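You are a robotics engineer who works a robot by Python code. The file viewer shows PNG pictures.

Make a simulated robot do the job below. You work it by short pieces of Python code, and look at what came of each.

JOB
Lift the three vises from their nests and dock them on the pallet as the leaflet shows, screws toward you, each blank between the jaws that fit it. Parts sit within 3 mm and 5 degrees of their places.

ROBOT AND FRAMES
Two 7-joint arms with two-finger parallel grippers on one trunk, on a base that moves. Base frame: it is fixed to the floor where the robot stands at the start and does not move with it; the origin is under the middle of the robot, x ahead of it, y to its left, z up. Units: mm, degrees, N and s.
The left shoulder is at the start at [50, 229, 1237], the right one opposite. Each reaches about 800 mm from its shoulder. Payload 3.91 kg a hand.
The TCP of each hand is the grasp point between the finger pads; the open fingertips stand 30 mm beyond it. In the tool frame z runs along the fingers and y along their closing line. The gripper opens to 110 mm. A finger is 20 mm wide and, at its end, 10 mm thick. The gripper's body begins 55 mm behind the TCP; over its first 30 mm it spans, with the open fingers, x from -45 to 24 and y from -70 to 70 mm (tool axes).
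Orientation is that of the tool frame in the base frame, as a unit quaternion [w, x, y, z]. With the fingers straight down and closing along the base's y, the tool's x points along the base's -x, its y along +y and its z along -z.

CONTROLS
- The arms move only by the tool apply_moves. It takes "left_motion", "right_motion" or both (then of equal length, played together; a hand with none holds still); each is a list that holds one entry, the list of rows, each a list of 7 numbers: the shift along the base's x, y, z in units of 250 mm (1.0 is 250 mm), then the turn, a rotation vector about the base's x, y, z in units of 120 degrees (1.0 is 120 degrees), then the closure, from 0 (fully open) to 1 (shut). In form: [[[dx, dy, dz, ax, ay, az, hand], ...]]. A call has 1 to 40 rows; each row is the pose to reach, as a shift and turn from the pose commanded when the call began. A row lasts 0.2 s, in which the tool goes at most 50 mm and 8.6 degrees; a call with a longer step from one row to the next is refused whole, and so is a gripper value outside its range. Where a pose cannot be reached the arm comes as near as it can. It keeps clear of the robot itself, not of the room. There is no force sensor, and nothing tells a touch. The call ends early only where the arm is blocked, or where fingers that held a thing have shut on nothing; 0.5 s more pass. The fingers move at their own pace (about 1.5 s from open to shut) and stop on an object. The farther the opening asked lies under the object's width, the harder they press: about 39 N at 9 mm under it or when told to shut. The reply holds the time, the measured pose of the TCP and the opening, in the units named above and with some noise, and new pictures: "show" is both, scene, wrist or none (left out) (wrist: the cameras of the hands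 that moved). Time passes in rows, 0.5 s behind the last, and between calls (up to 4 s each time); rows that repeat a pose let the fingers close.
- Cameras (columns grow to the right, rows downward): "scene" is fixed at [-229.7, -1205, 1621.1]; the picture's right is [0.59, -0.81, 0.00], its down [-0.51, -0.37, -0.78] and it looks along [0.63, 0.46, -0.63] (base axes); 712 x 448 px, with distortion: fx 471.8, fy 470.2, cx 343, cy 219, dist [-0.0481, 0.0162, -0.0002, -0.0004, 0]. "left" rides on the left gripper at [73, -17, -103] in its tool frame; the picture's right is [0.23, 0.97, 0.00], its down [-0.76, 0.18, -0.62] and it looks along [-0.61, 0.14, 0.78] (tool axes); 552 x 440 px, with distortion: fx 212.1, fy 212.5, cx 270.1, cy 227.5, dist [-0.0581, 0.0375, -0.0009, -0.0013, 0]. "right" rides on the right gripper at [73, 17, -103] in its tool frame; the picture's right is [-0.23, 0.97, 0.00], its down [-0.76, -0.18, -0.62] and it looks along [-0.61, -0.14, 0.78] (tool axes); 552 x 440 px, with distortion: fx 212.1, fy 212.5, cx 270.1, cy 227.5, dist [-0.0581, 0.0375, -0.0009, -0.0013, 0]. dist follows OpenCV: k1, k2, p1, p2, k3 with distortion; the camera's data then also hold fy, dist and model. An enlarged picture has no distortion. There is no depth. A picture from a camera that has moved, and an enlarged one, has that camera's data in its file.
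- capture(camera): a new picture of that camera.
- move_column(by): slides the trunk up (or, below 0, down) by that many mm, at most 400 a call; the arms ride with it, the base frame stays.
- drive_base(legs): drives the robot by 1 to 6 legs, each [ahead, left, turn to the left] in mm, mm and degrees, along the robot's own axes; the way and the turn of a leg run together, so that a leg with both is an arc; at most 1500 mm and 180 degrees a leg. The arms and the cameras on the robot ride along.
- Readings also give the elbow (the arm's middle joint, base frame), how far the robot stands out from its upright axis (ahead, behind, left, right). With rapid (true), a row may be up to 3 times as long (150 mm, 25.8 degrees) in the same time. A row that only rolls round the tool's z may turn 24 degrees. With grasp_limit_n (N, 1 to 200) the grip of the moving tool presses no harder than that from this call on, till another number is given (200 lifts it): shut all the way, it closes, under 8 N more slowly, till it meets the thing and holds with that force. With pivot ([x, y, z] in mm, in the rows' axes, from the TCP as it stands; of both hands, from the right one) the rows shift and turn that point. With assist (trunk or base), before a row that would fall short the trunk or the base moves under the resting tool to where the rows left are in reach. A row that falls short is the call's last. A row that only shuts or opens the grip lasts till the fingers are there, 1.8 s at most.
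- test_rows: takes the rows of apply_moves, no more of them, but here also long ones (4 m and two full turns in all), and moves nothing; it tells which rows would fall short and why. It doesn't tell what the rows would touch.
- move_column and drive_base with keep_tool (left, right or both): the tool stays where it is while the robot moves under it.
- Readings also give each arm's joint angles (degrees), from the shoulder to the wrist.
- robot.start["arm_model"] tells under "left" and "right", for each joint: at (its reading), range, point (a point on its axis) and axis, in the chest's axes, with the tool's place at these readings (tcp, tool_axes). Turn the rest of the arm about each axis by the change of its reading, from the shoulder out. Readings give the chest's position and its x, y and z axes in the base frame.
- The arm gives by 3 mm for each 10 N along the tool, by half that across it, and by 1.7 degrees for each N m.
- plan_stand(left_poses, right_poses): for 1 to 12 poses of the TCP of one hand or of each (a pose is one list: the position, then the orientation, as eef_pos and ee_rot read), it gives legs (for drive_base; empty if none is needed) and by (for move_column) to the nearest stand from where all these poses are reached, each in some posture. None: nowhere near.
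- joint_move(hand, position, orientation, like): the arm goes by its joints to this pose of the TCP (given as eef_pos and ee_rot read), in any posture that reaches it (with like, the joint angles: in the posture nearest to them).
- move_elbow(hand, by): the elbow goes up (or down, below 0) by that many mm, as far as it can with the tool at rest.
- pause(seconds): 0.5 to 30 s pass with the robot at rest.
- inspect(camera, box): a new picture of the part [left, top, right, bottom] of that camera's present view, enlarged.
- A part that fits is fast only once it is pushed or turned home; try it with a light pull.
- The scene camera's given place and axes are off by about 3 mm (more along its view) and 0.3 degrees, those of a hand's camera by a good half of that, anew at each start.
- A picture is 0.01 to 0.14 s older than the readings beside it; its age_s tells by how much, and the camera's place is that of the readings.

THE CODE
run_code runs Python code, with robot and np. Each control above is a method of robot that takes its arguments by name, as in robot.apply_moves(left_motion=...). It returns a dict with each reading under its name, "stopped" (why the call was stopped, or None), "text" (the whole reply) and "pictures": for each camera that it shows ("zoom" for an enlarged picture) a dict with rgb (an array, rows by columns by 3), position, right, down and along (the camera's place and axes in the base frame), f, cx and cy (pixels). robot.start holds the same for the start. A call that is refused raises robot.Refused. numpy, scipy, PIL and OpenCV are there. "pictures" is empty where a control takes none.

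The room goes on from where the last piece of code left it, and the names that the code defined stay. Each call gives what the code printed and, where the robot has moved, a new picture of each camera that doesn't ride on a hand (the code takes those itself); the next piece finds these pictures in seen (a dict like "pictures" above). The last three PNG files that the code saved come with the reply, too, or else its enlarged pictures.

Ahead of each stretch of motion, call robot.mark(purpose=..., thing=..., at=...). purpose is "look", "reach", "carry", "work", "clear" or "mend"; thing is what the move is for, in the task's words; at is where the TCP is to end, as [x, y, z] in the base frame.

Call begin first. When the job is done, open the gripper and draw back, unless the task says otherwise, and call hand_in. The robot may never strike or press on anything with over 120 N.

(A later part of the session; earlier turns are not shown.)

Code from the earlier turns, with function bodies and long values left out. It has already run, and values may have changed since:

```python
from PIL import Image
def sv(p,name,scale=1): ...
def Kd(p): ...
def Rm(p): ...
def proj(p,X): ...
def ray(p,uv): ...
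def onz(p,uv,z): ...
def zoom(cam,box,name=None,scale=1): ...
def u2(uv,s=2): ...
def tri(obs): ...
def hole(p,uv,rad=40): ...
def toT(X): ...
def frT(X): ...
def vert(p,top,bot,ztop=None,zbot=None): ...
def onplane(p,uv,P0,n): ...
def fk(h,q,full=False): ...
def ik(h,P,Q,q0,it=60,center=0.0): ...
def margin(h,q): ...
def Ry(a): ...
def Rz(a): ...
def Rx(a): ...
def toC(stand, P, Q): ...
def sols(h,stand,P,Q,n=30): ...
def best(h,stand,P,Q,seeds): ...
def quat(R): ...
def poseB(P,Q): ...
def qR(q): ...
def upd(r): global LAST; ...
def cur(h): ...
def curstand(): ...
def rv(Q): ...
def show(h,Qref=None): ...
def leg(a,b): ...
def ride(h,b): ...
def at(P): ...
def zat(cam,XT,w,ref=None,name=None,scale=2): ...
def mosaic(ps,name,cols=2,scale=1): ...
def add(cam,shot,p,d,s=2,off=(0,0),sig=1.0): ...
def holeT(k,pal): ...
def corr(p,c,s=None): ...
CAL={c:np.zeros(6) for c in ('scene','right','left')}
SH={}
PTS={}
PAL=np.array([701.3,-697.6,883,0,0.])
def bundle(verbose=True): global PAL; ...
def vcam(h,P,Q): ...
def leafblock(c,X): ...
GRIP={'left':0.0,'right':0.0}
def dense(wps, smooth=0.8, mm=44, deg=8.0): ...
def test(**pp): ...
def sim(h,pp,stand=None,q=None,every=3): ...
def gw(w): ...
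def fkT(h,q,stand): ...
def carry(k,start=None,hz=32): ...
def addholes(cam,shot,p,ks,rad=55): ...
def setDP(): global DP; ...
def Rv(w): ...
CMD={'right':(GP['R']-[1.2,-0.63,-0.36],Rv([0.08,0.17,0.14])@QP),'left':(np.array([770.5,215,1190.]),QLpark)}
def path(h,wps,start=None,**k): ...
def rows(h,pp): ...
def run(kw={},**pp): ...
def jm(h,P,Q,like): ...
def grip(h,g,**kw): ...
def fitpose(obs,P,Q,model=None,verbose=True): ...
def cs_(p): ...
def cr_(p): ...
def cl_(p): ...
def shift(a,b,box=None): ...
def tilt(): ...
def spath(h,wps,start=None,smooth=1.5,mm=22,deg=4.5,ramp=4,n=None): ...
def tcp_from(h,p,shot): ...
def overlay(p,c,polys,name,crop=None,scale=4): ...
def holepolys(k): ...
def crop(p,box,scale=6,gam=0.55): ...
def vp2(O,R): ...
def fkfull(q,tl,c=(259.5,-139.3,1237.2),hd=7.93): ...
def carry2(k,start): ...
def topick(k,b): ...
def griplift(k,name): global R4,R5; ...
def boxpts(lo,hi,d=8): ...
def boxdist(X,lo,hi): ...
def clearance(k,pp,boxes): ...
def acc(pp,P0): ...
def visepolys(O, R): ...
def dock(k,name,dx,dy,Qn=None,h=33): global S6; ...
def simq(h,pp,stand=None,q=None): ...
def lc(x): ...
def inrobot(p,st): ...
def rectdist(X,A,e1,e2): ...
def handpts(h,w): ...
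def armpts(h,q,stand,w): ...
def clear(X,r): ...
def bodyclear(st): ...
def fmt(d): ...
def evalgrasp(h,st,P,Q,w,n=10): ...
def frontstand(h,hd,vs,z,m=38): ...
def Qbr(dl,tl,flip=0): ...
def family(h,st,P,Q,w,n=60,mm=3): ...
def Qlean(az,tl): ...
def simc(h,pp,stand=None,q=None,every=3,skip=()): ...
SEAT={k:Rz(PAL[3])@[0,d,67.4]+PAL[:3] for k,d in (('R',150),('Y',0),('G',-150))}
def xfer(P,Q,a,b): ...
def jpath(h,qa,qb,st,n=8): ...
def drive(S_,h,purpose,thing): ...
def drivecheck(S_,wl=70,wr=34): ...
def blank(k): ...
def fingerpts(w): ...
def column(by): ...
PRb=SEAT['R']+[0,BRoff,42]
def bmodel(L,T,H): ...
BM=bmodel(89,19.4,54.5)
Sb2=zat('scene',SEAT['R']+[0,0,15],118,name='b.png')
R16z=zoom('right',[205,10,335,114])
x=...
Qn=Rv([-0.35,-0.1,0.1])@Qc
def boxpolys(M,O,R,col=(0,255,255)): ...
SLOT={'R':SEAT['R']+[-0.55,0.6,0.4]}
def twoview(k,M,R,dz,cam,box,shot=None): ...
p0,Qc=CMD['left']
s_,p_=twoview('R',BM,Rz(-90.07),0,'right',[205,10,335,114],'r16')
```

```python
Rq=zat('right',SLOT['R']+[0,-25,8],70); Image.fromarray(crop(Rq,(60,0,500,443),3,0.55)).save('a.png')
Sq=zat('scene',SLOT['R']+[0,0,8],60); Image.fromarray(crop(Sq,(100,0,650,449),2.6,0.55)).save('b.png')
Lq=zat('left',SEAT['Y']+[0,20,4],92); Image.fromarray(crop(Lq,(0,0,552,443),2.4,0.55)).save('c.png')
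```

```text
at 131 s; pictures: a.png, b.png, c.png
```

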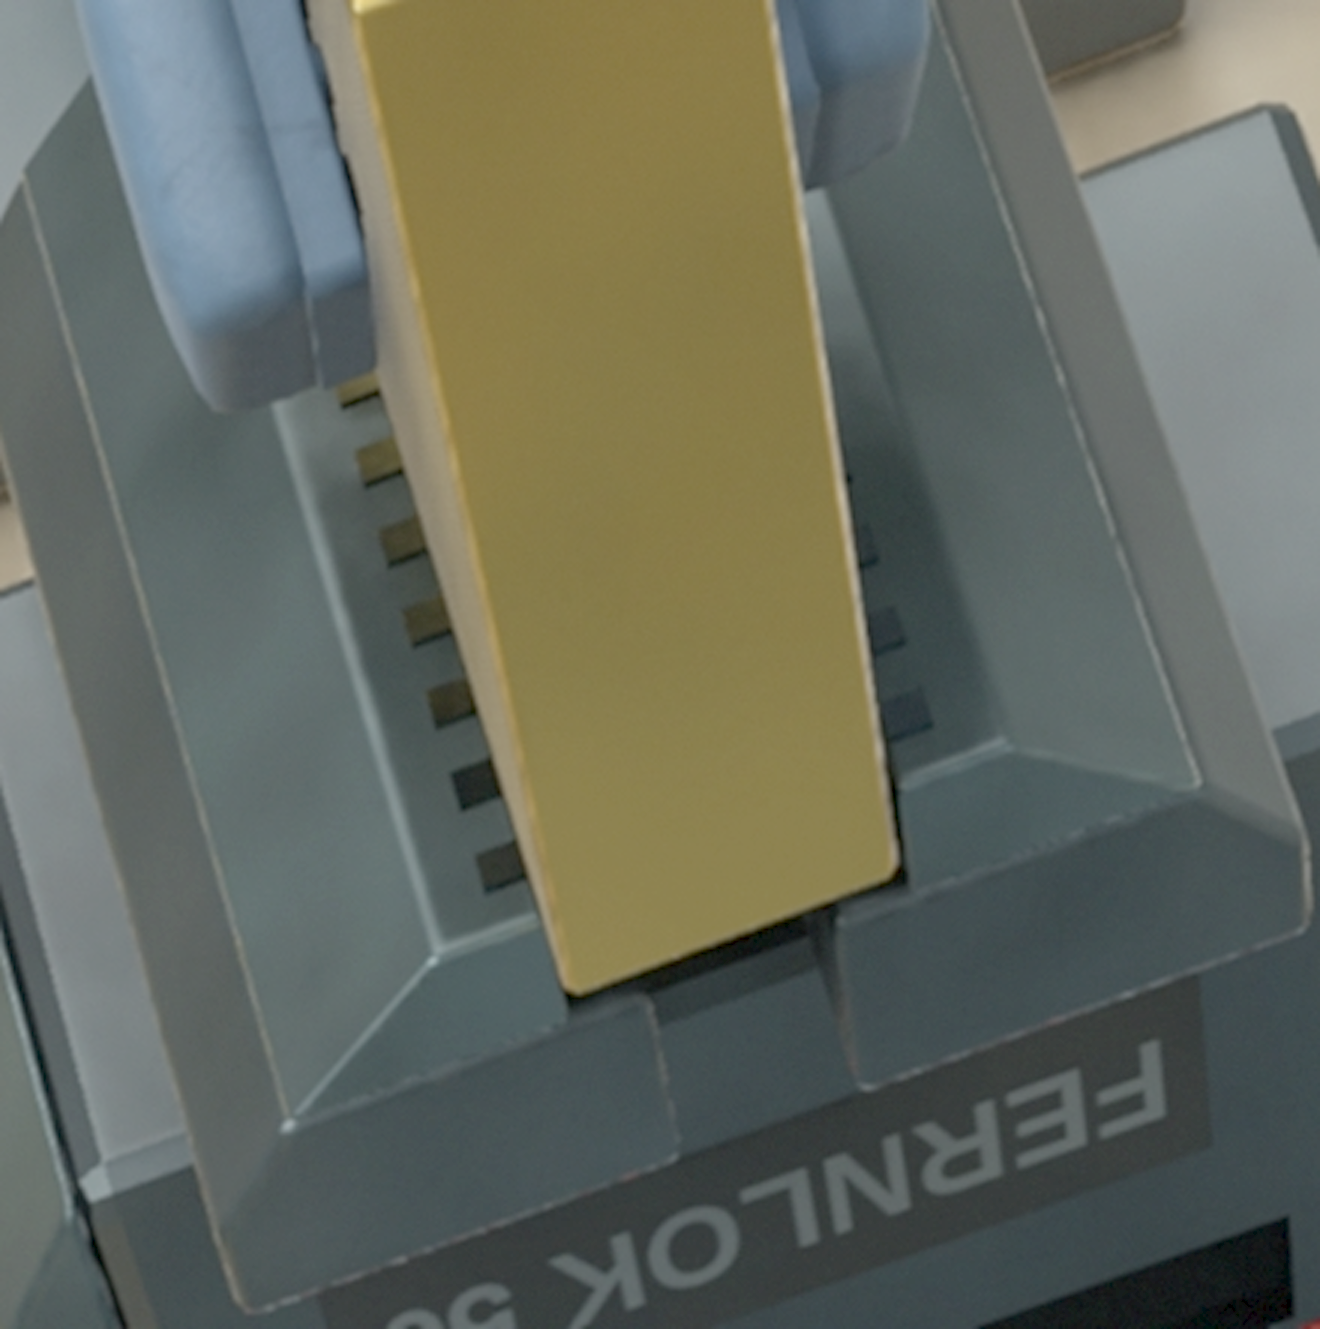

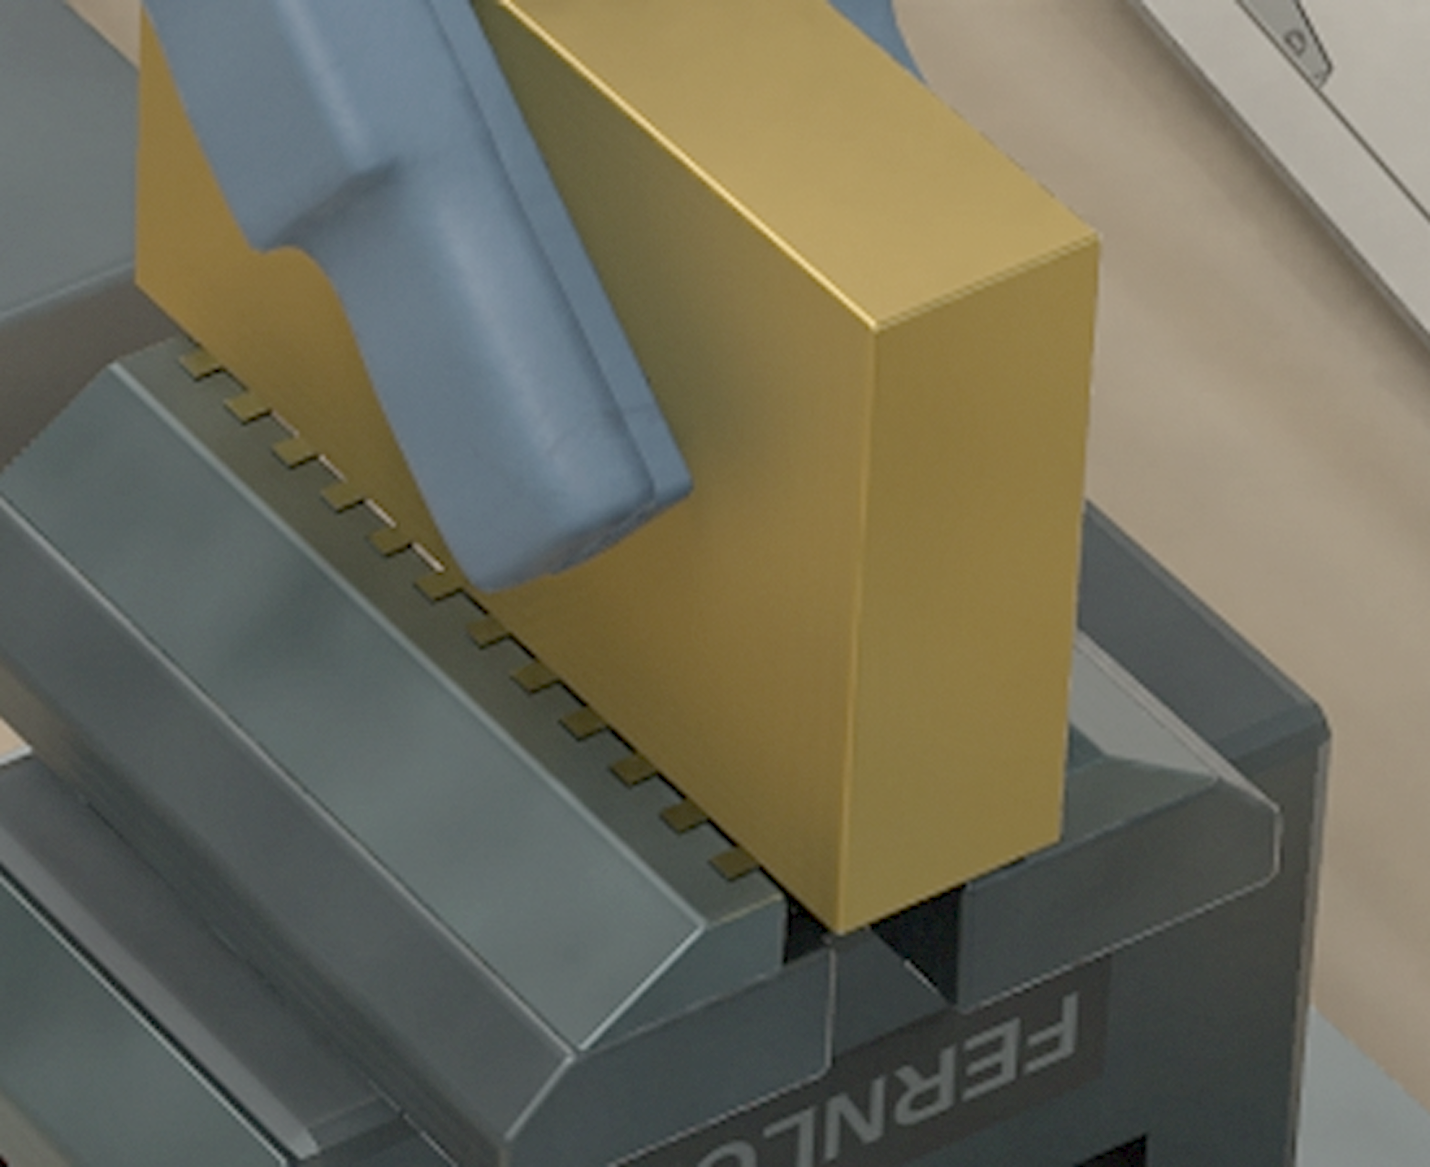

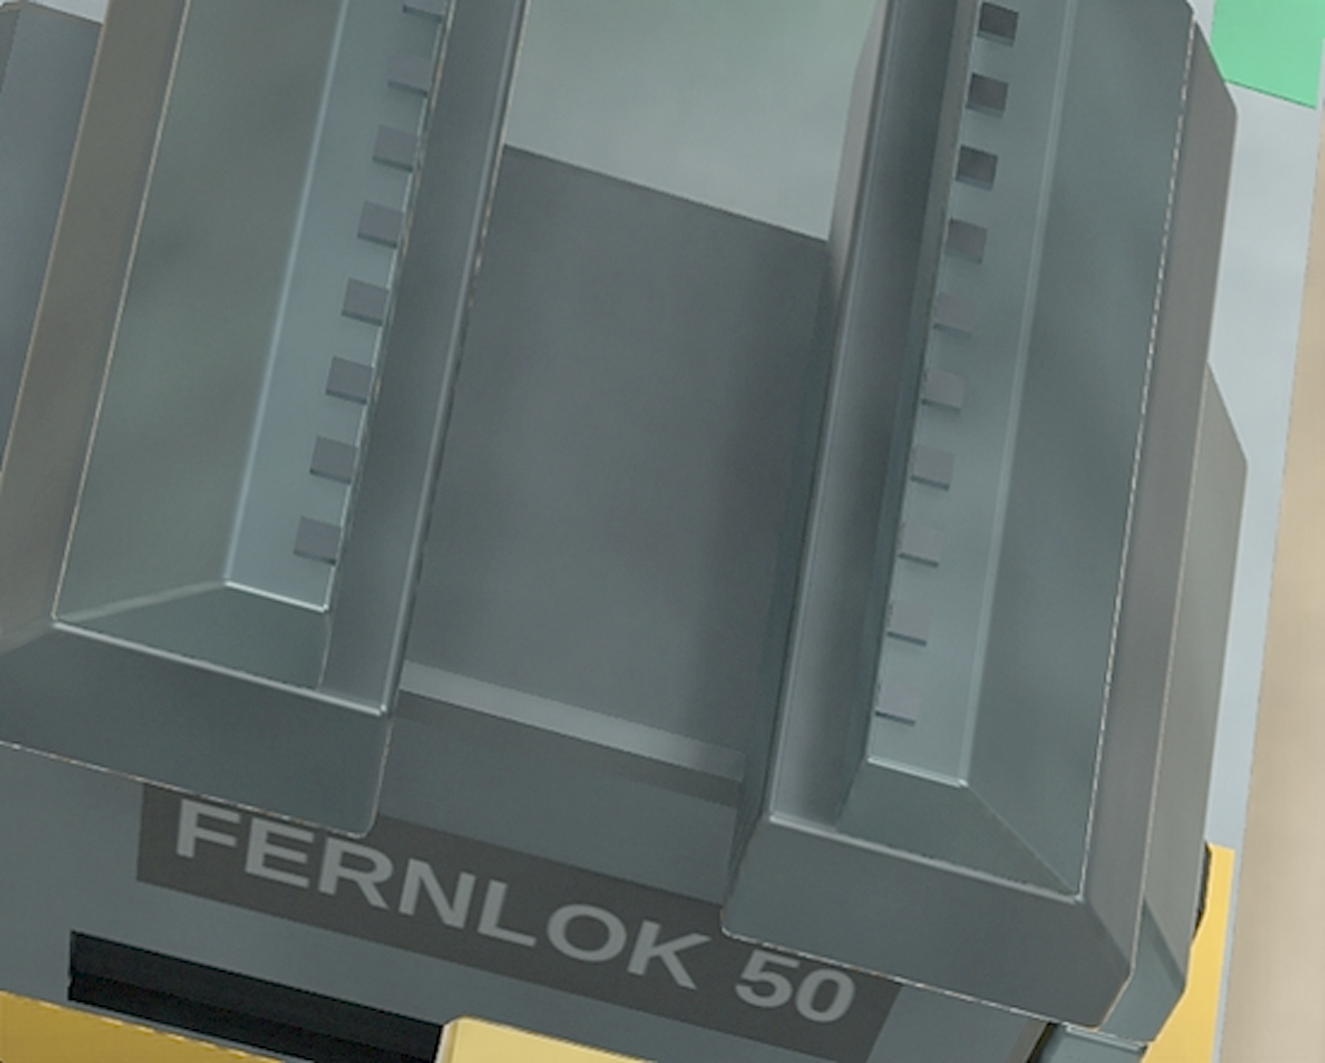

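```python
robot.mark(purpose='mend',thing='brass blank',at=at(PRb))
p1,Qc=CMD['left']; Qn=Rv([0,0,-0.2])@Qc
run(left=[(p1+[0,0,5],Qc,1),(p1+[0.2,0,10],Qc,1),(p1+[0.6,0,11.5],Qn,1)]); print('tilt',tilt())
Rq=zat('right',SLOT['R']+[0,-25,8],70); Image.fromarray(crop(Rq,(120,80,440,400),4,0.55)).save('a.png')
Sq=zat('scene',SLOT['R']+[0,0,8],60); Image.fromarray(crop(Sq,(100,0,650,449),2.6,0.55)).save('b.png')
```

```text
left T [ 702.53 -548.79  998.3 ] ('roterr', array([0.03, 0.47, 0.09])) w 20.0 q [ 80.1  56.  -79.6 112.7 -62.7  53.3 -42.3] elbow [ 522. -162. 1099.] stand [ 278.01 -632.16   -1.09 1129.4 ] t 132.4
   off aim [-0.55  0.52 -1.11]
["left joints allow a turn about the tool's z of: [130.0, -260.0]"]
tilt [ 1.02 -0.14]
at 132 s; pictures: scene, a.png, b.png
```

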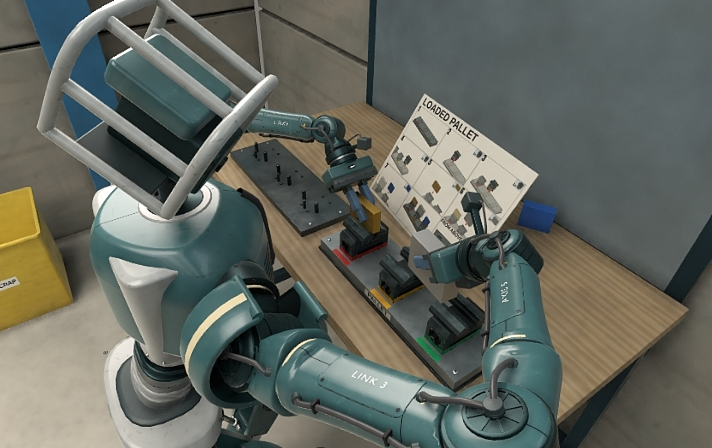

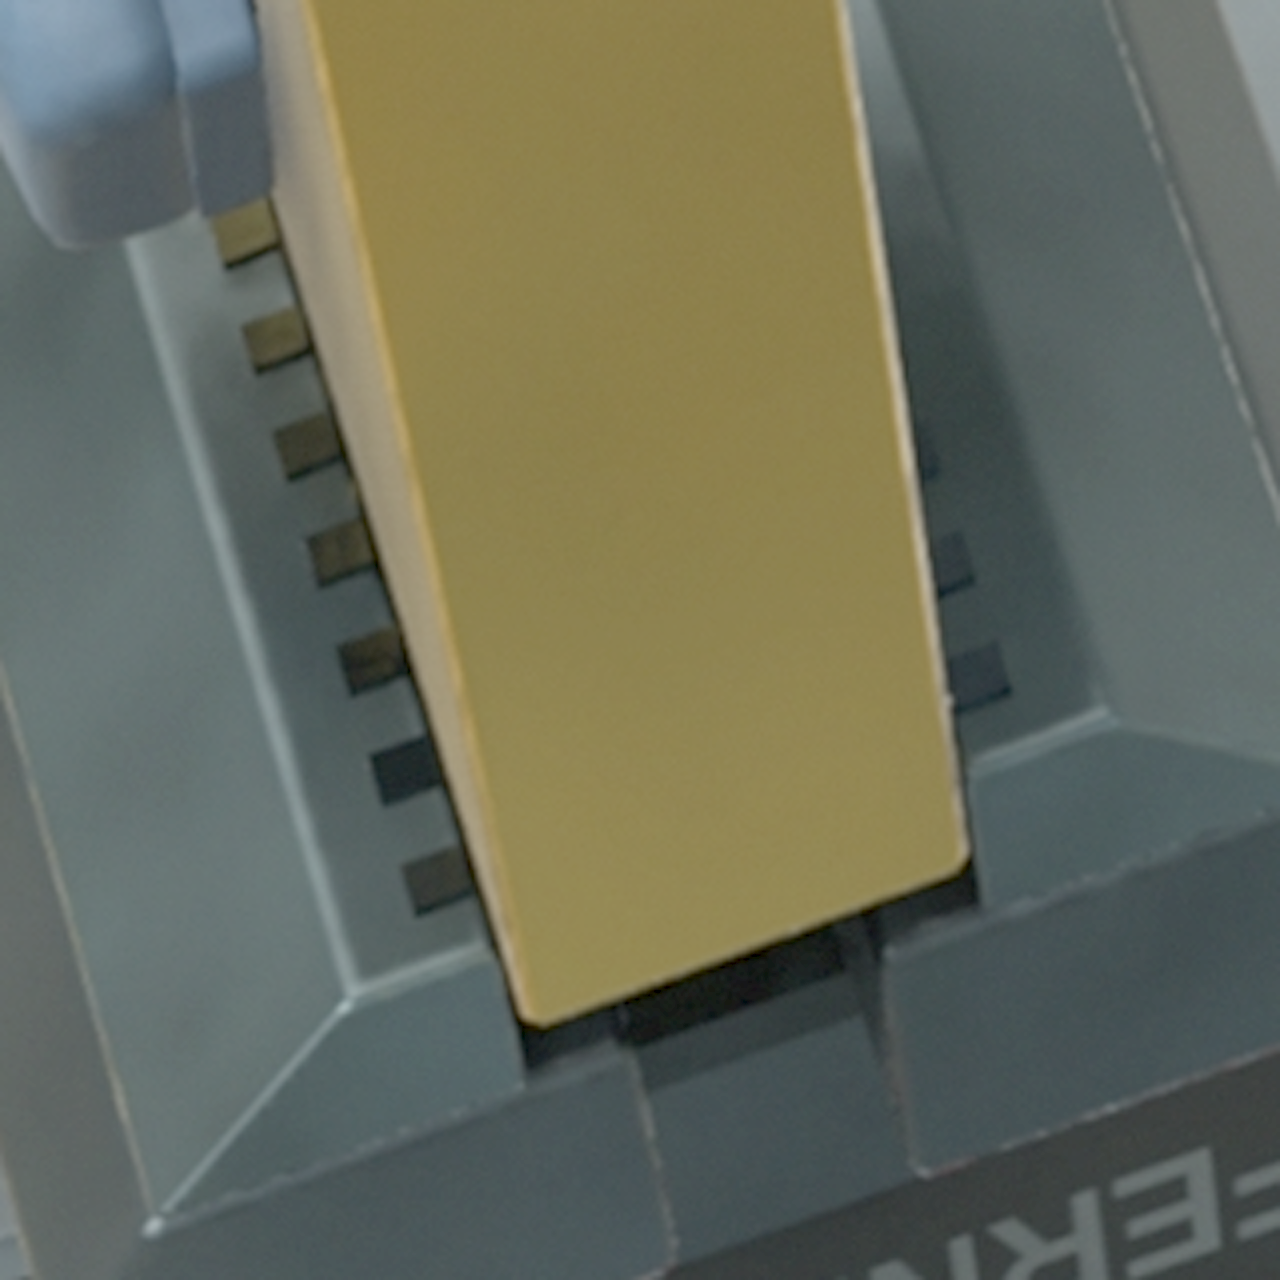

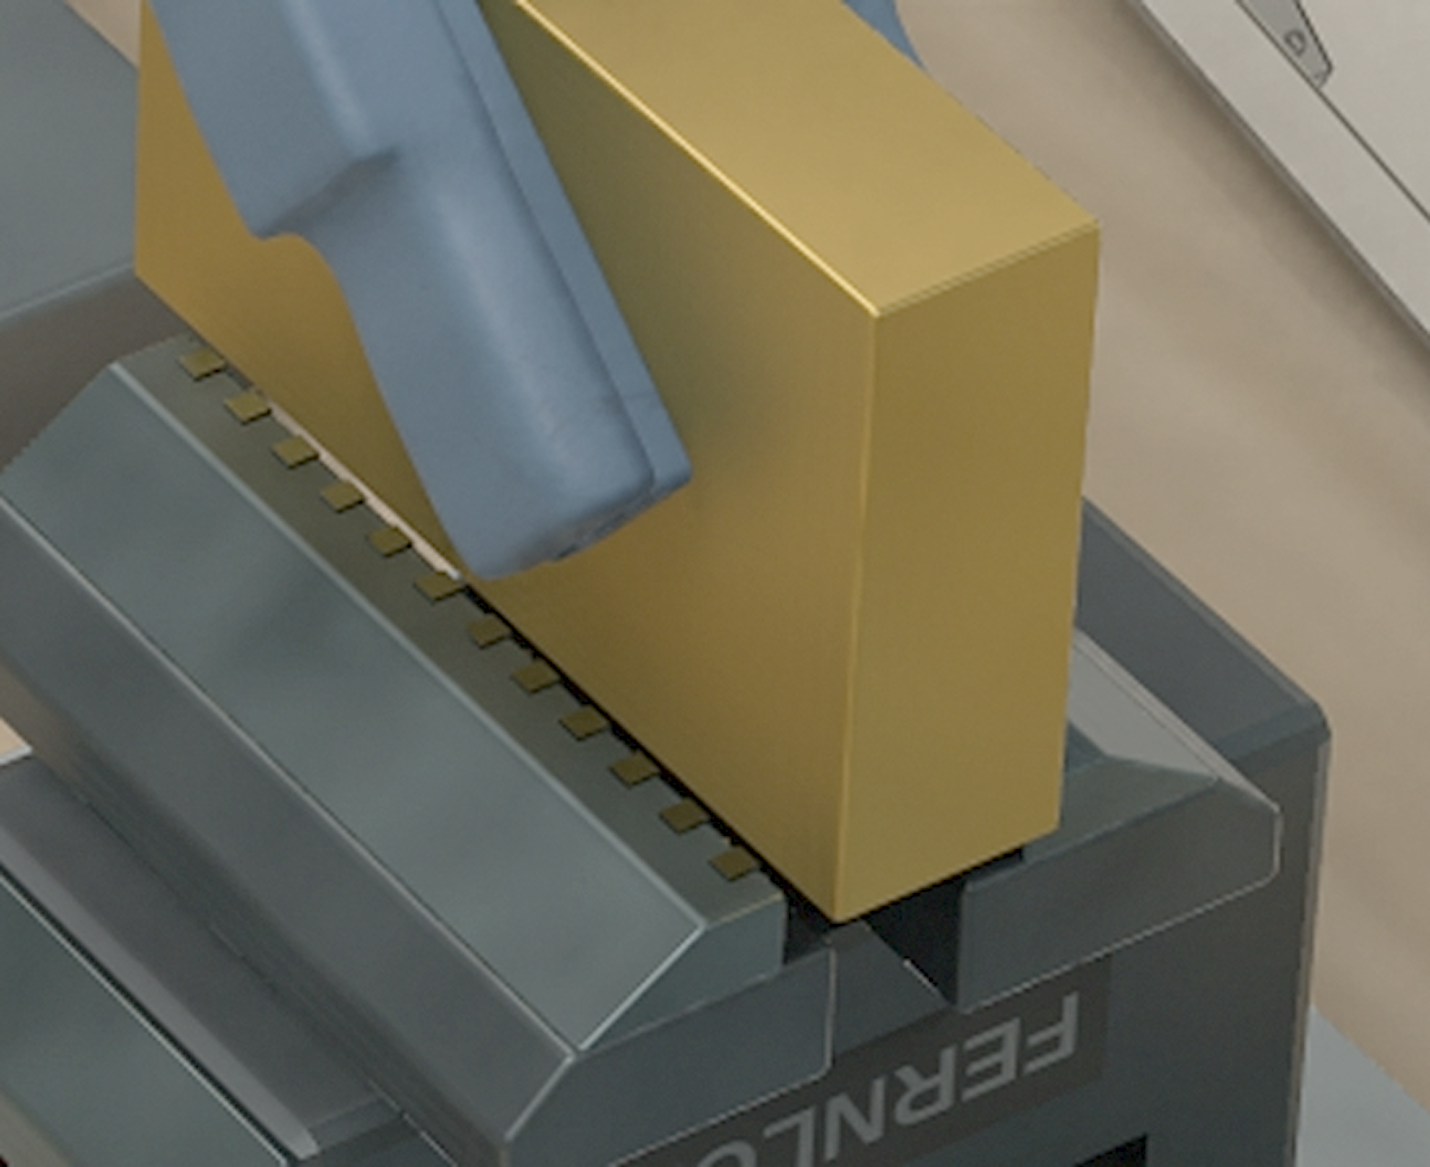

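```python
print(CMD['left'],GRIP); print(CMD['right']); print(tilt()); print(SEAT,SLOT,PAL)
```

```text
(array([ 703.08, -549.31,  999.41]), array([[-0.  , -1.  , -0.  ],
       [-0.64,  0.  , -0.77],
       [ 0.77, -0.  , -0.64]])) {'left': 1, 'right': 1.0}
(array([ 665.27, -810.27, 1071.67]), array([[ 0.07,  0.99,  0.08],
       [ 0.64, -0.11,  0.76],
       [ 0.77,  0.  , -0.64]]))
[ 1.02 -0.14]
{'R': array([ 704.38, -552.72,  947.91]), 'Y': array([ 704.21, -702.72,  947.91]), 'G': array([ 704.04, -852.72,  947.91])} {'R': array([ 703.83, -552.12,  948.31])} [ 704.02 -702.7   880.48   -0.07    0.34]
at 132 s; pictures: none, as the robot has not moved
```

```python
s,p=twoview('R',BM,Rz(-90.07),8.7,'right',[205,10,335,114],'r16'); show('left')
sv(robot.capture(camera='scene')['pictures']['scene'],'c.png',2)
```

```text
left T [ 702.53 -548.79  998.3 ]  w 20.0 q [ 80.1  56.  -79.6 112.7 -62.7  53.3 -42.3] elbow [ 522. -162. 1099.] stand [ 278.01 -632.16   -1.09 1129.4 ] t 132.4
at 132 s; pictures: a.png, b.png, c.png
```

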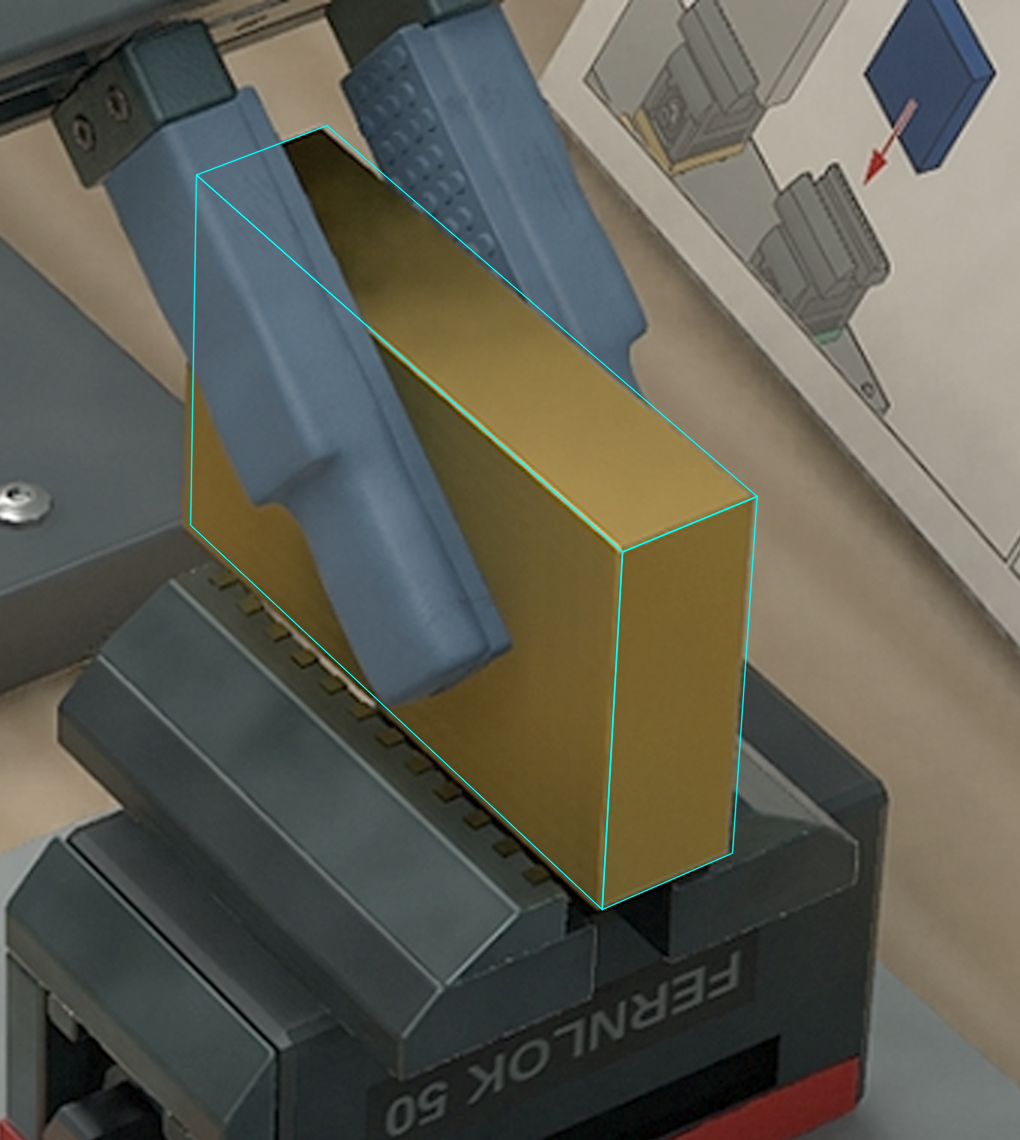

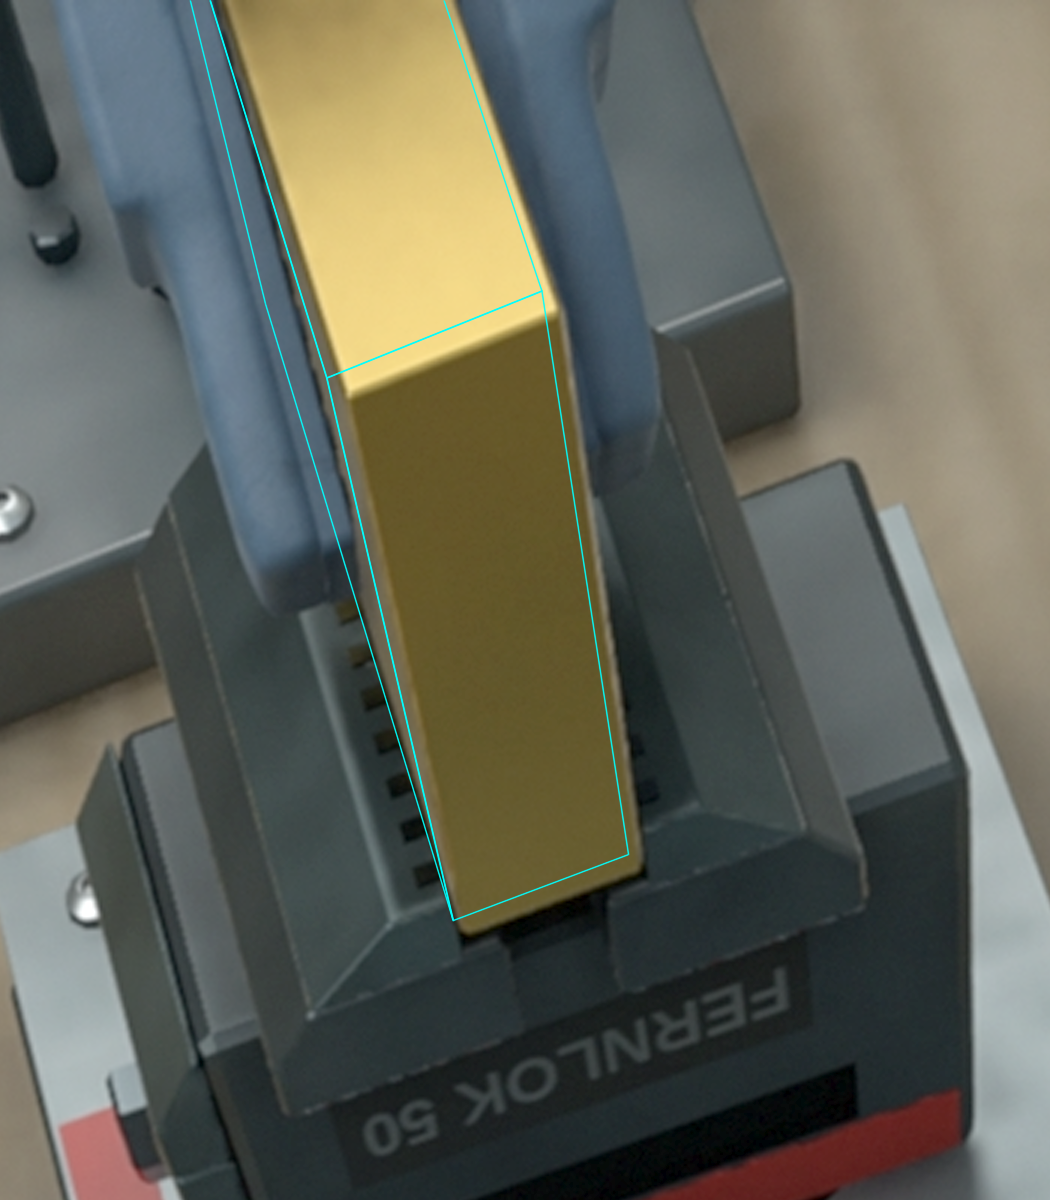

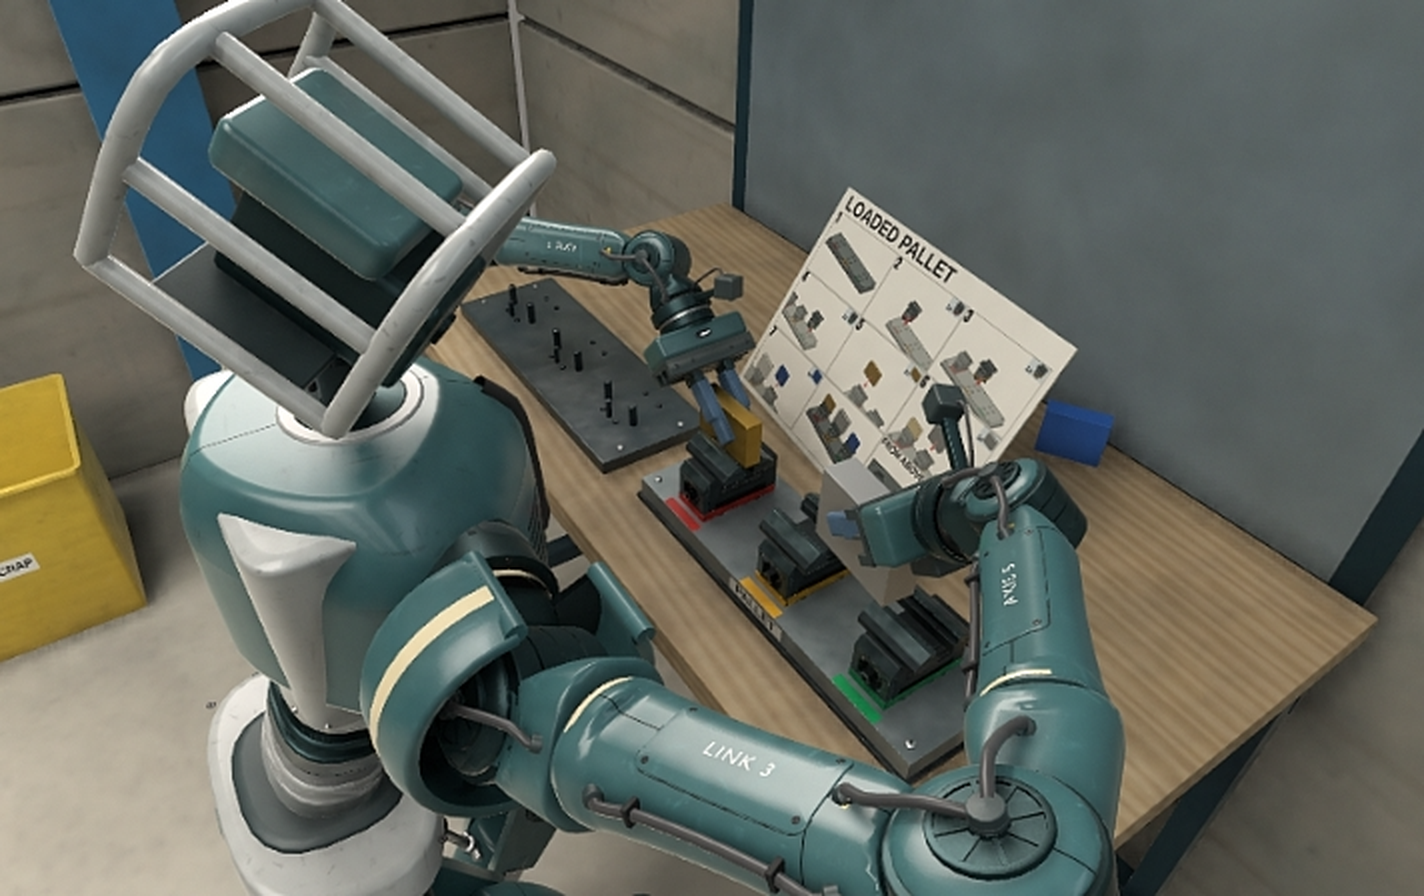

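```python
P,Q=CMD['left']
robot.mark(purpose='carry',thing='brass blank',at=at(P+[0.45,0,-10]))
pp=[(P+[0.45,0,0],Q,1),(P+[0.45,0,-0.4],Q,1),(P+[0.45,0,-1.6],Q,1),(P+[0.45,0,-3],Q,1),(P+[0.45,0,-4.5],Q,1)]
r=run(left=pp); print(r['stopped'],tilt()); show('left')
s,p=twoview('R',BM,Rz(-90.07),4.2,'right',[205,10,335,114],'r16')
```

```text
left T [ 703.13 -549.52  993.9 ] ('roterr', array([0.03, 0.47, 0.09])) w 20.0 q [ 79.7  55.8 -79.8 112.5 -63.   52.9 -42.7] elbow [ 524. -163. 1097.] stand [ 278.2  -632.09   -1.09 1129.4 ] t 133.7
   off aim [-0.4  -0.21 -1.01]
["left joints allow a turn about the tool's z of: [130.0, -260.0]"]
None [ 1.3  -0.04]
left T [ 703.13 -549.52  993.9 ]  w 20.0 q [ 79.7  55.8 -79.8 112.5 -63.   52.9 -42.7] elbow [ 524. -163. 1097.] stand [ 278.2  -632.09   -1.09 1129.4 ] t 133.7
at 134 s; pictures: scene, a.png, b.png
```

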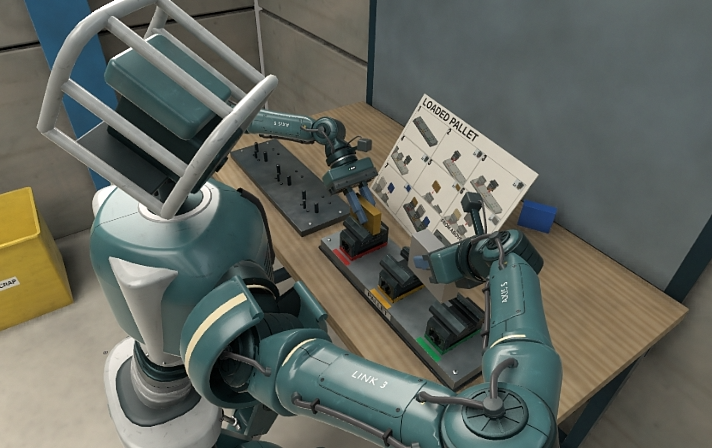

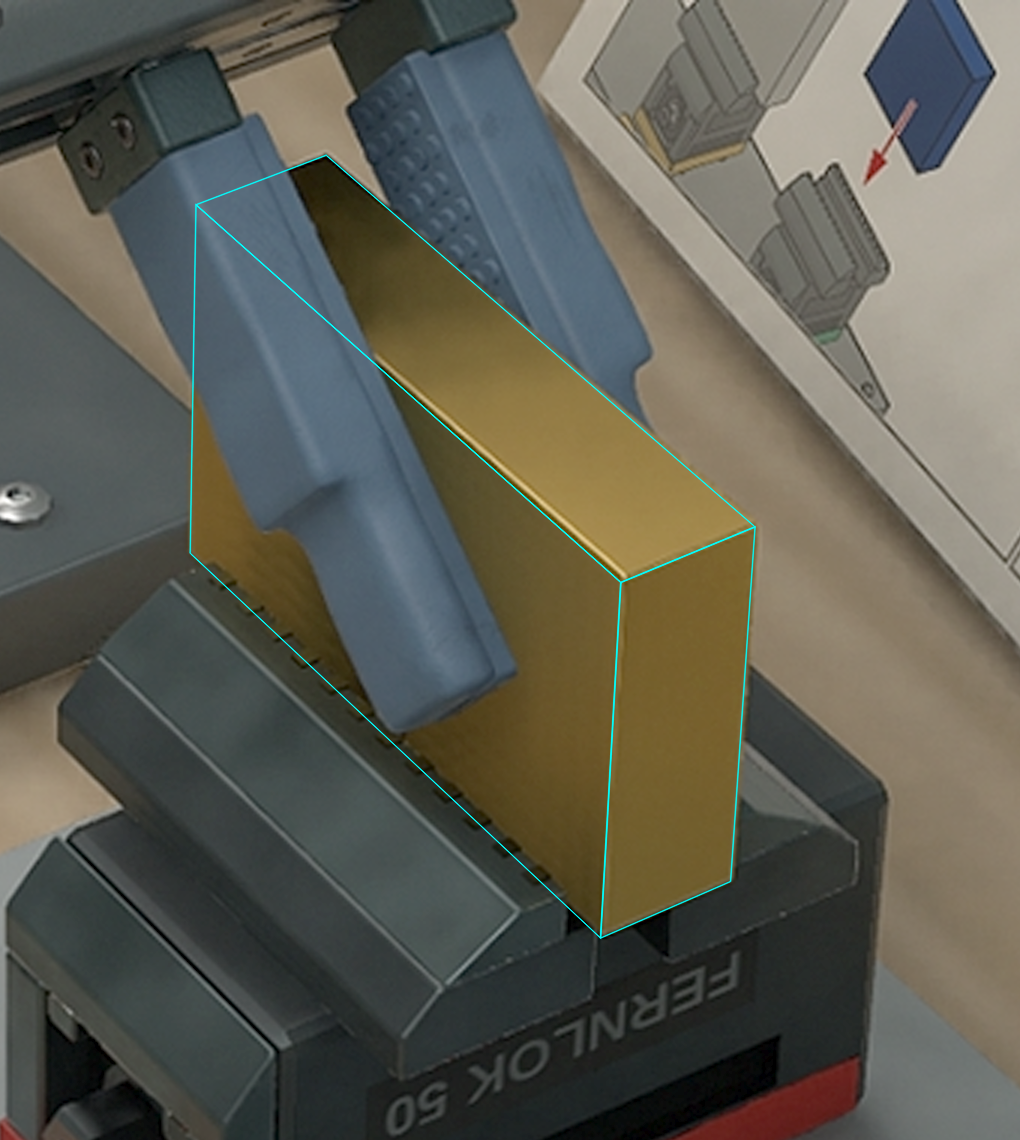

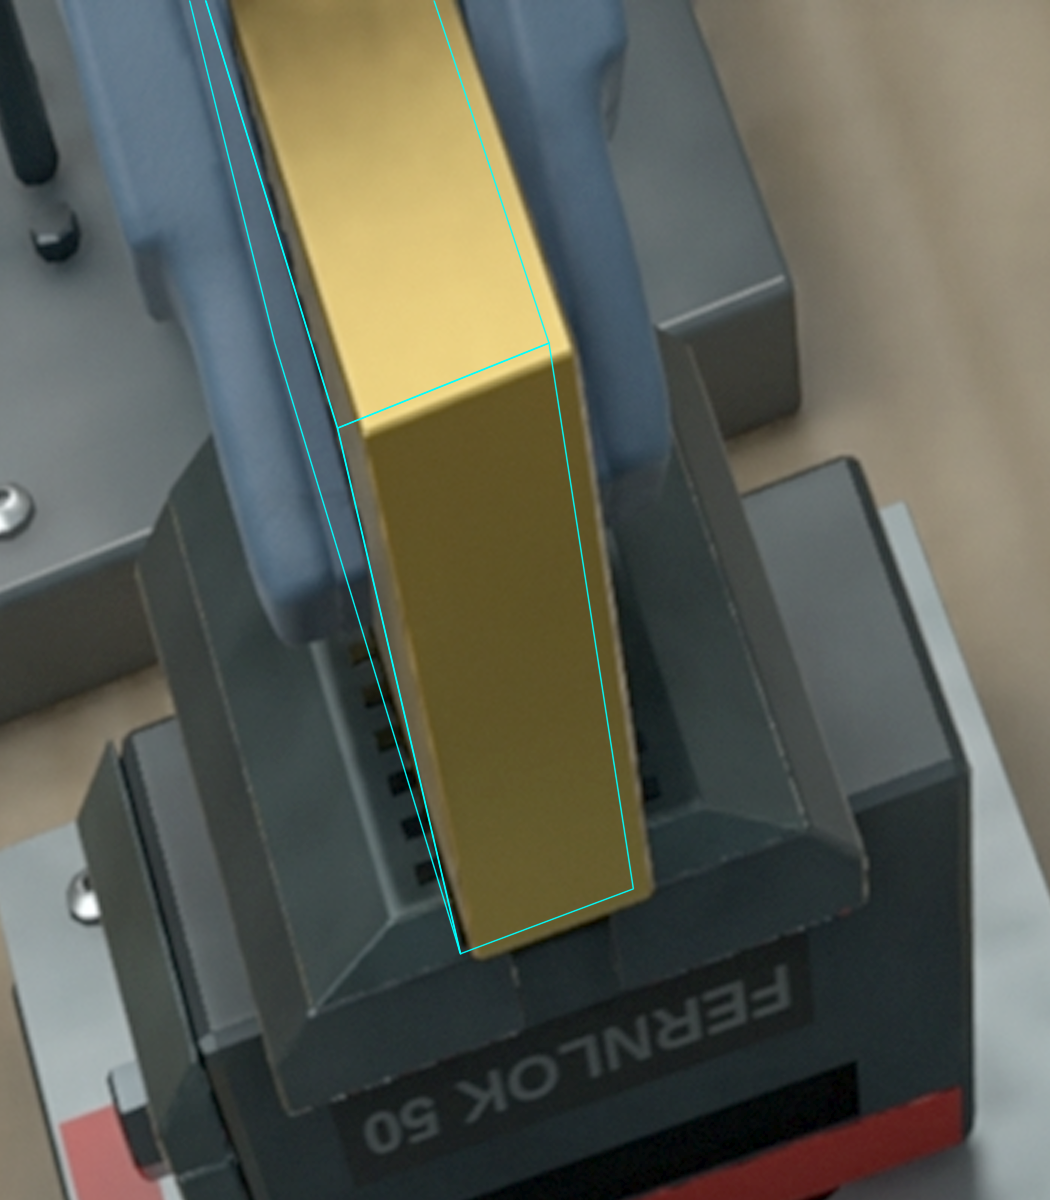

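```python
P,Q=CMD['left']
pp=[(P+[0,0,-d],Q,1) for d in (1.2,2.8,4.2,5.3,6.2)]
r=run(left=pp); print(r['stopped'],tilt())
s,p=twoview('R',BM,Rz(-90.07),0,'right',[205,10,335,114],'r16')
```

```text
left T [ 703.04 -550.41  989.9 ] ('roterr', array([0.18, 0.24, 0.12])) w 20.0 q [ 79.2  55.8 -80.  112.6 -63.4  52.6 -43. ] elbow [ 527. -163. 1098.] stand [ 277.64 -632.3    -1.1  1129.6 ] t 134.9
   off aim [-0.49 -1.1   1.19]
["left joints allow a turn about the tool's z of: [130.0, -260.0]"]
None [ 0.59 -0.42]
at 135 s; pictures: scene, a.png, b.png
```

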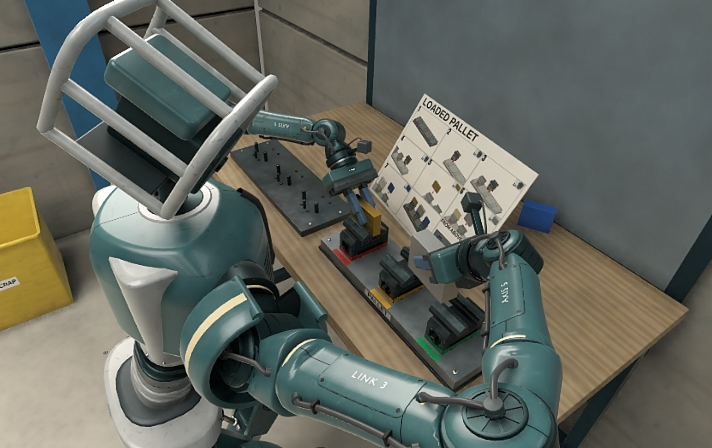

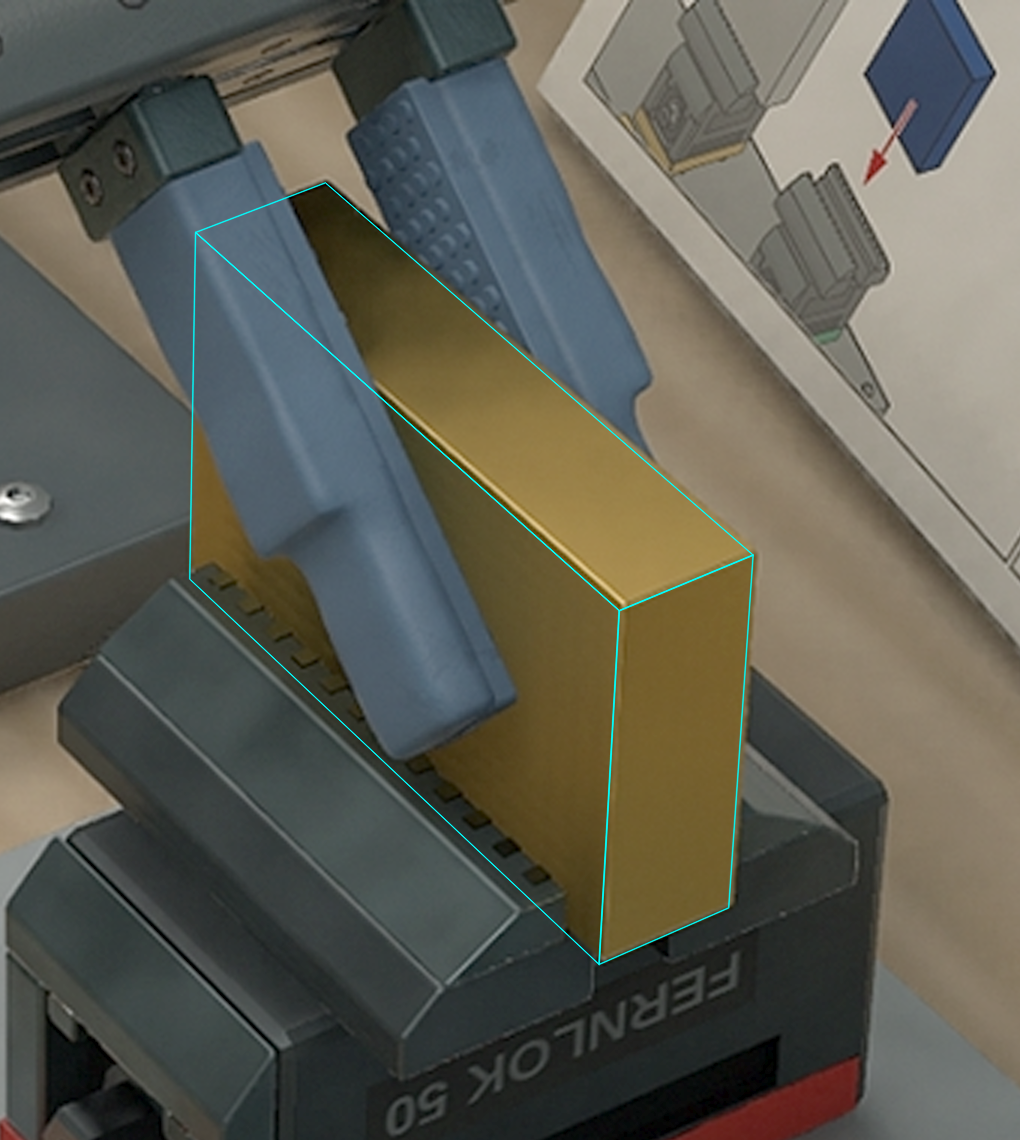

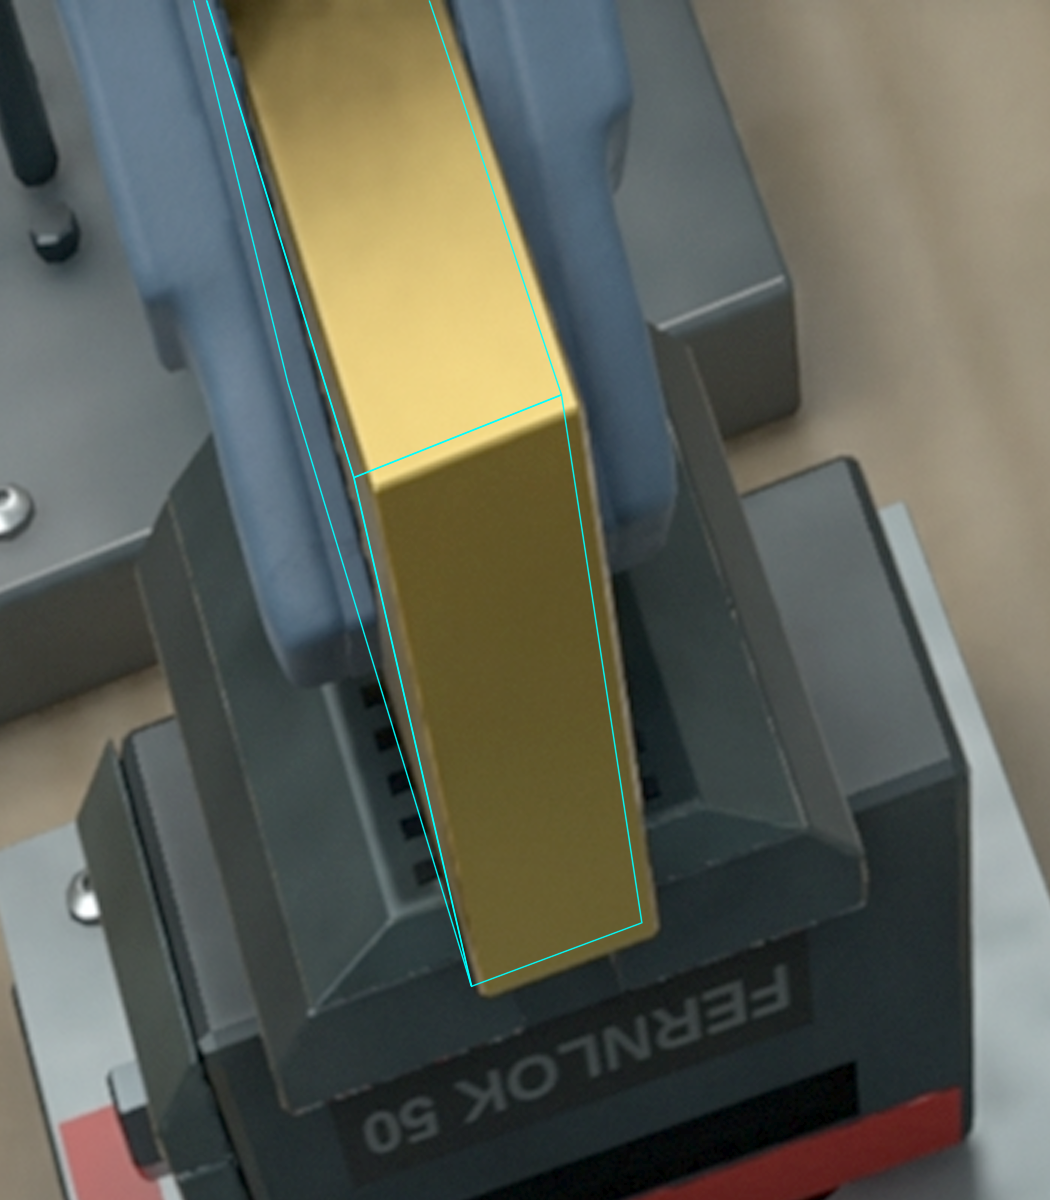

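```python
pl=robot.capture(camera='left')['pictures']['left']; sv(pl,'a.png',2)
pr=robot.capture(camera='right')['pictures']['right']; sv(pr,'b.png',2)
SY2=zat('scene',SEAT['Y']+[0,0,-10],118,name='c.png')
print({k:np.round(v,2) for k,v in PTS.items() if k[0]=='y'})
print(SH.keys())
```

```text
{'y1': array([ 681.07, -738.74,  953.81]), 'y3': array([ 722.87, -740.19,  954.7 ]), 'y4': array([ 723.54, -663.18,  954.11]), 'y5': array([ 717.77, -740.23,  947.42]), 'y6': array([ 719.02, -662.75,  946.37]), 'y7': array([ 670.08, -738.63,  946.74])}
dict_keys(['l0', 'l1', 'r0', 'r1', 'l2', 'r2', 'r8', 'r9', 'r11', 'r12', 'l5', 'r16'])
at 135 s; pictures: a.png, b.png, c.png
```

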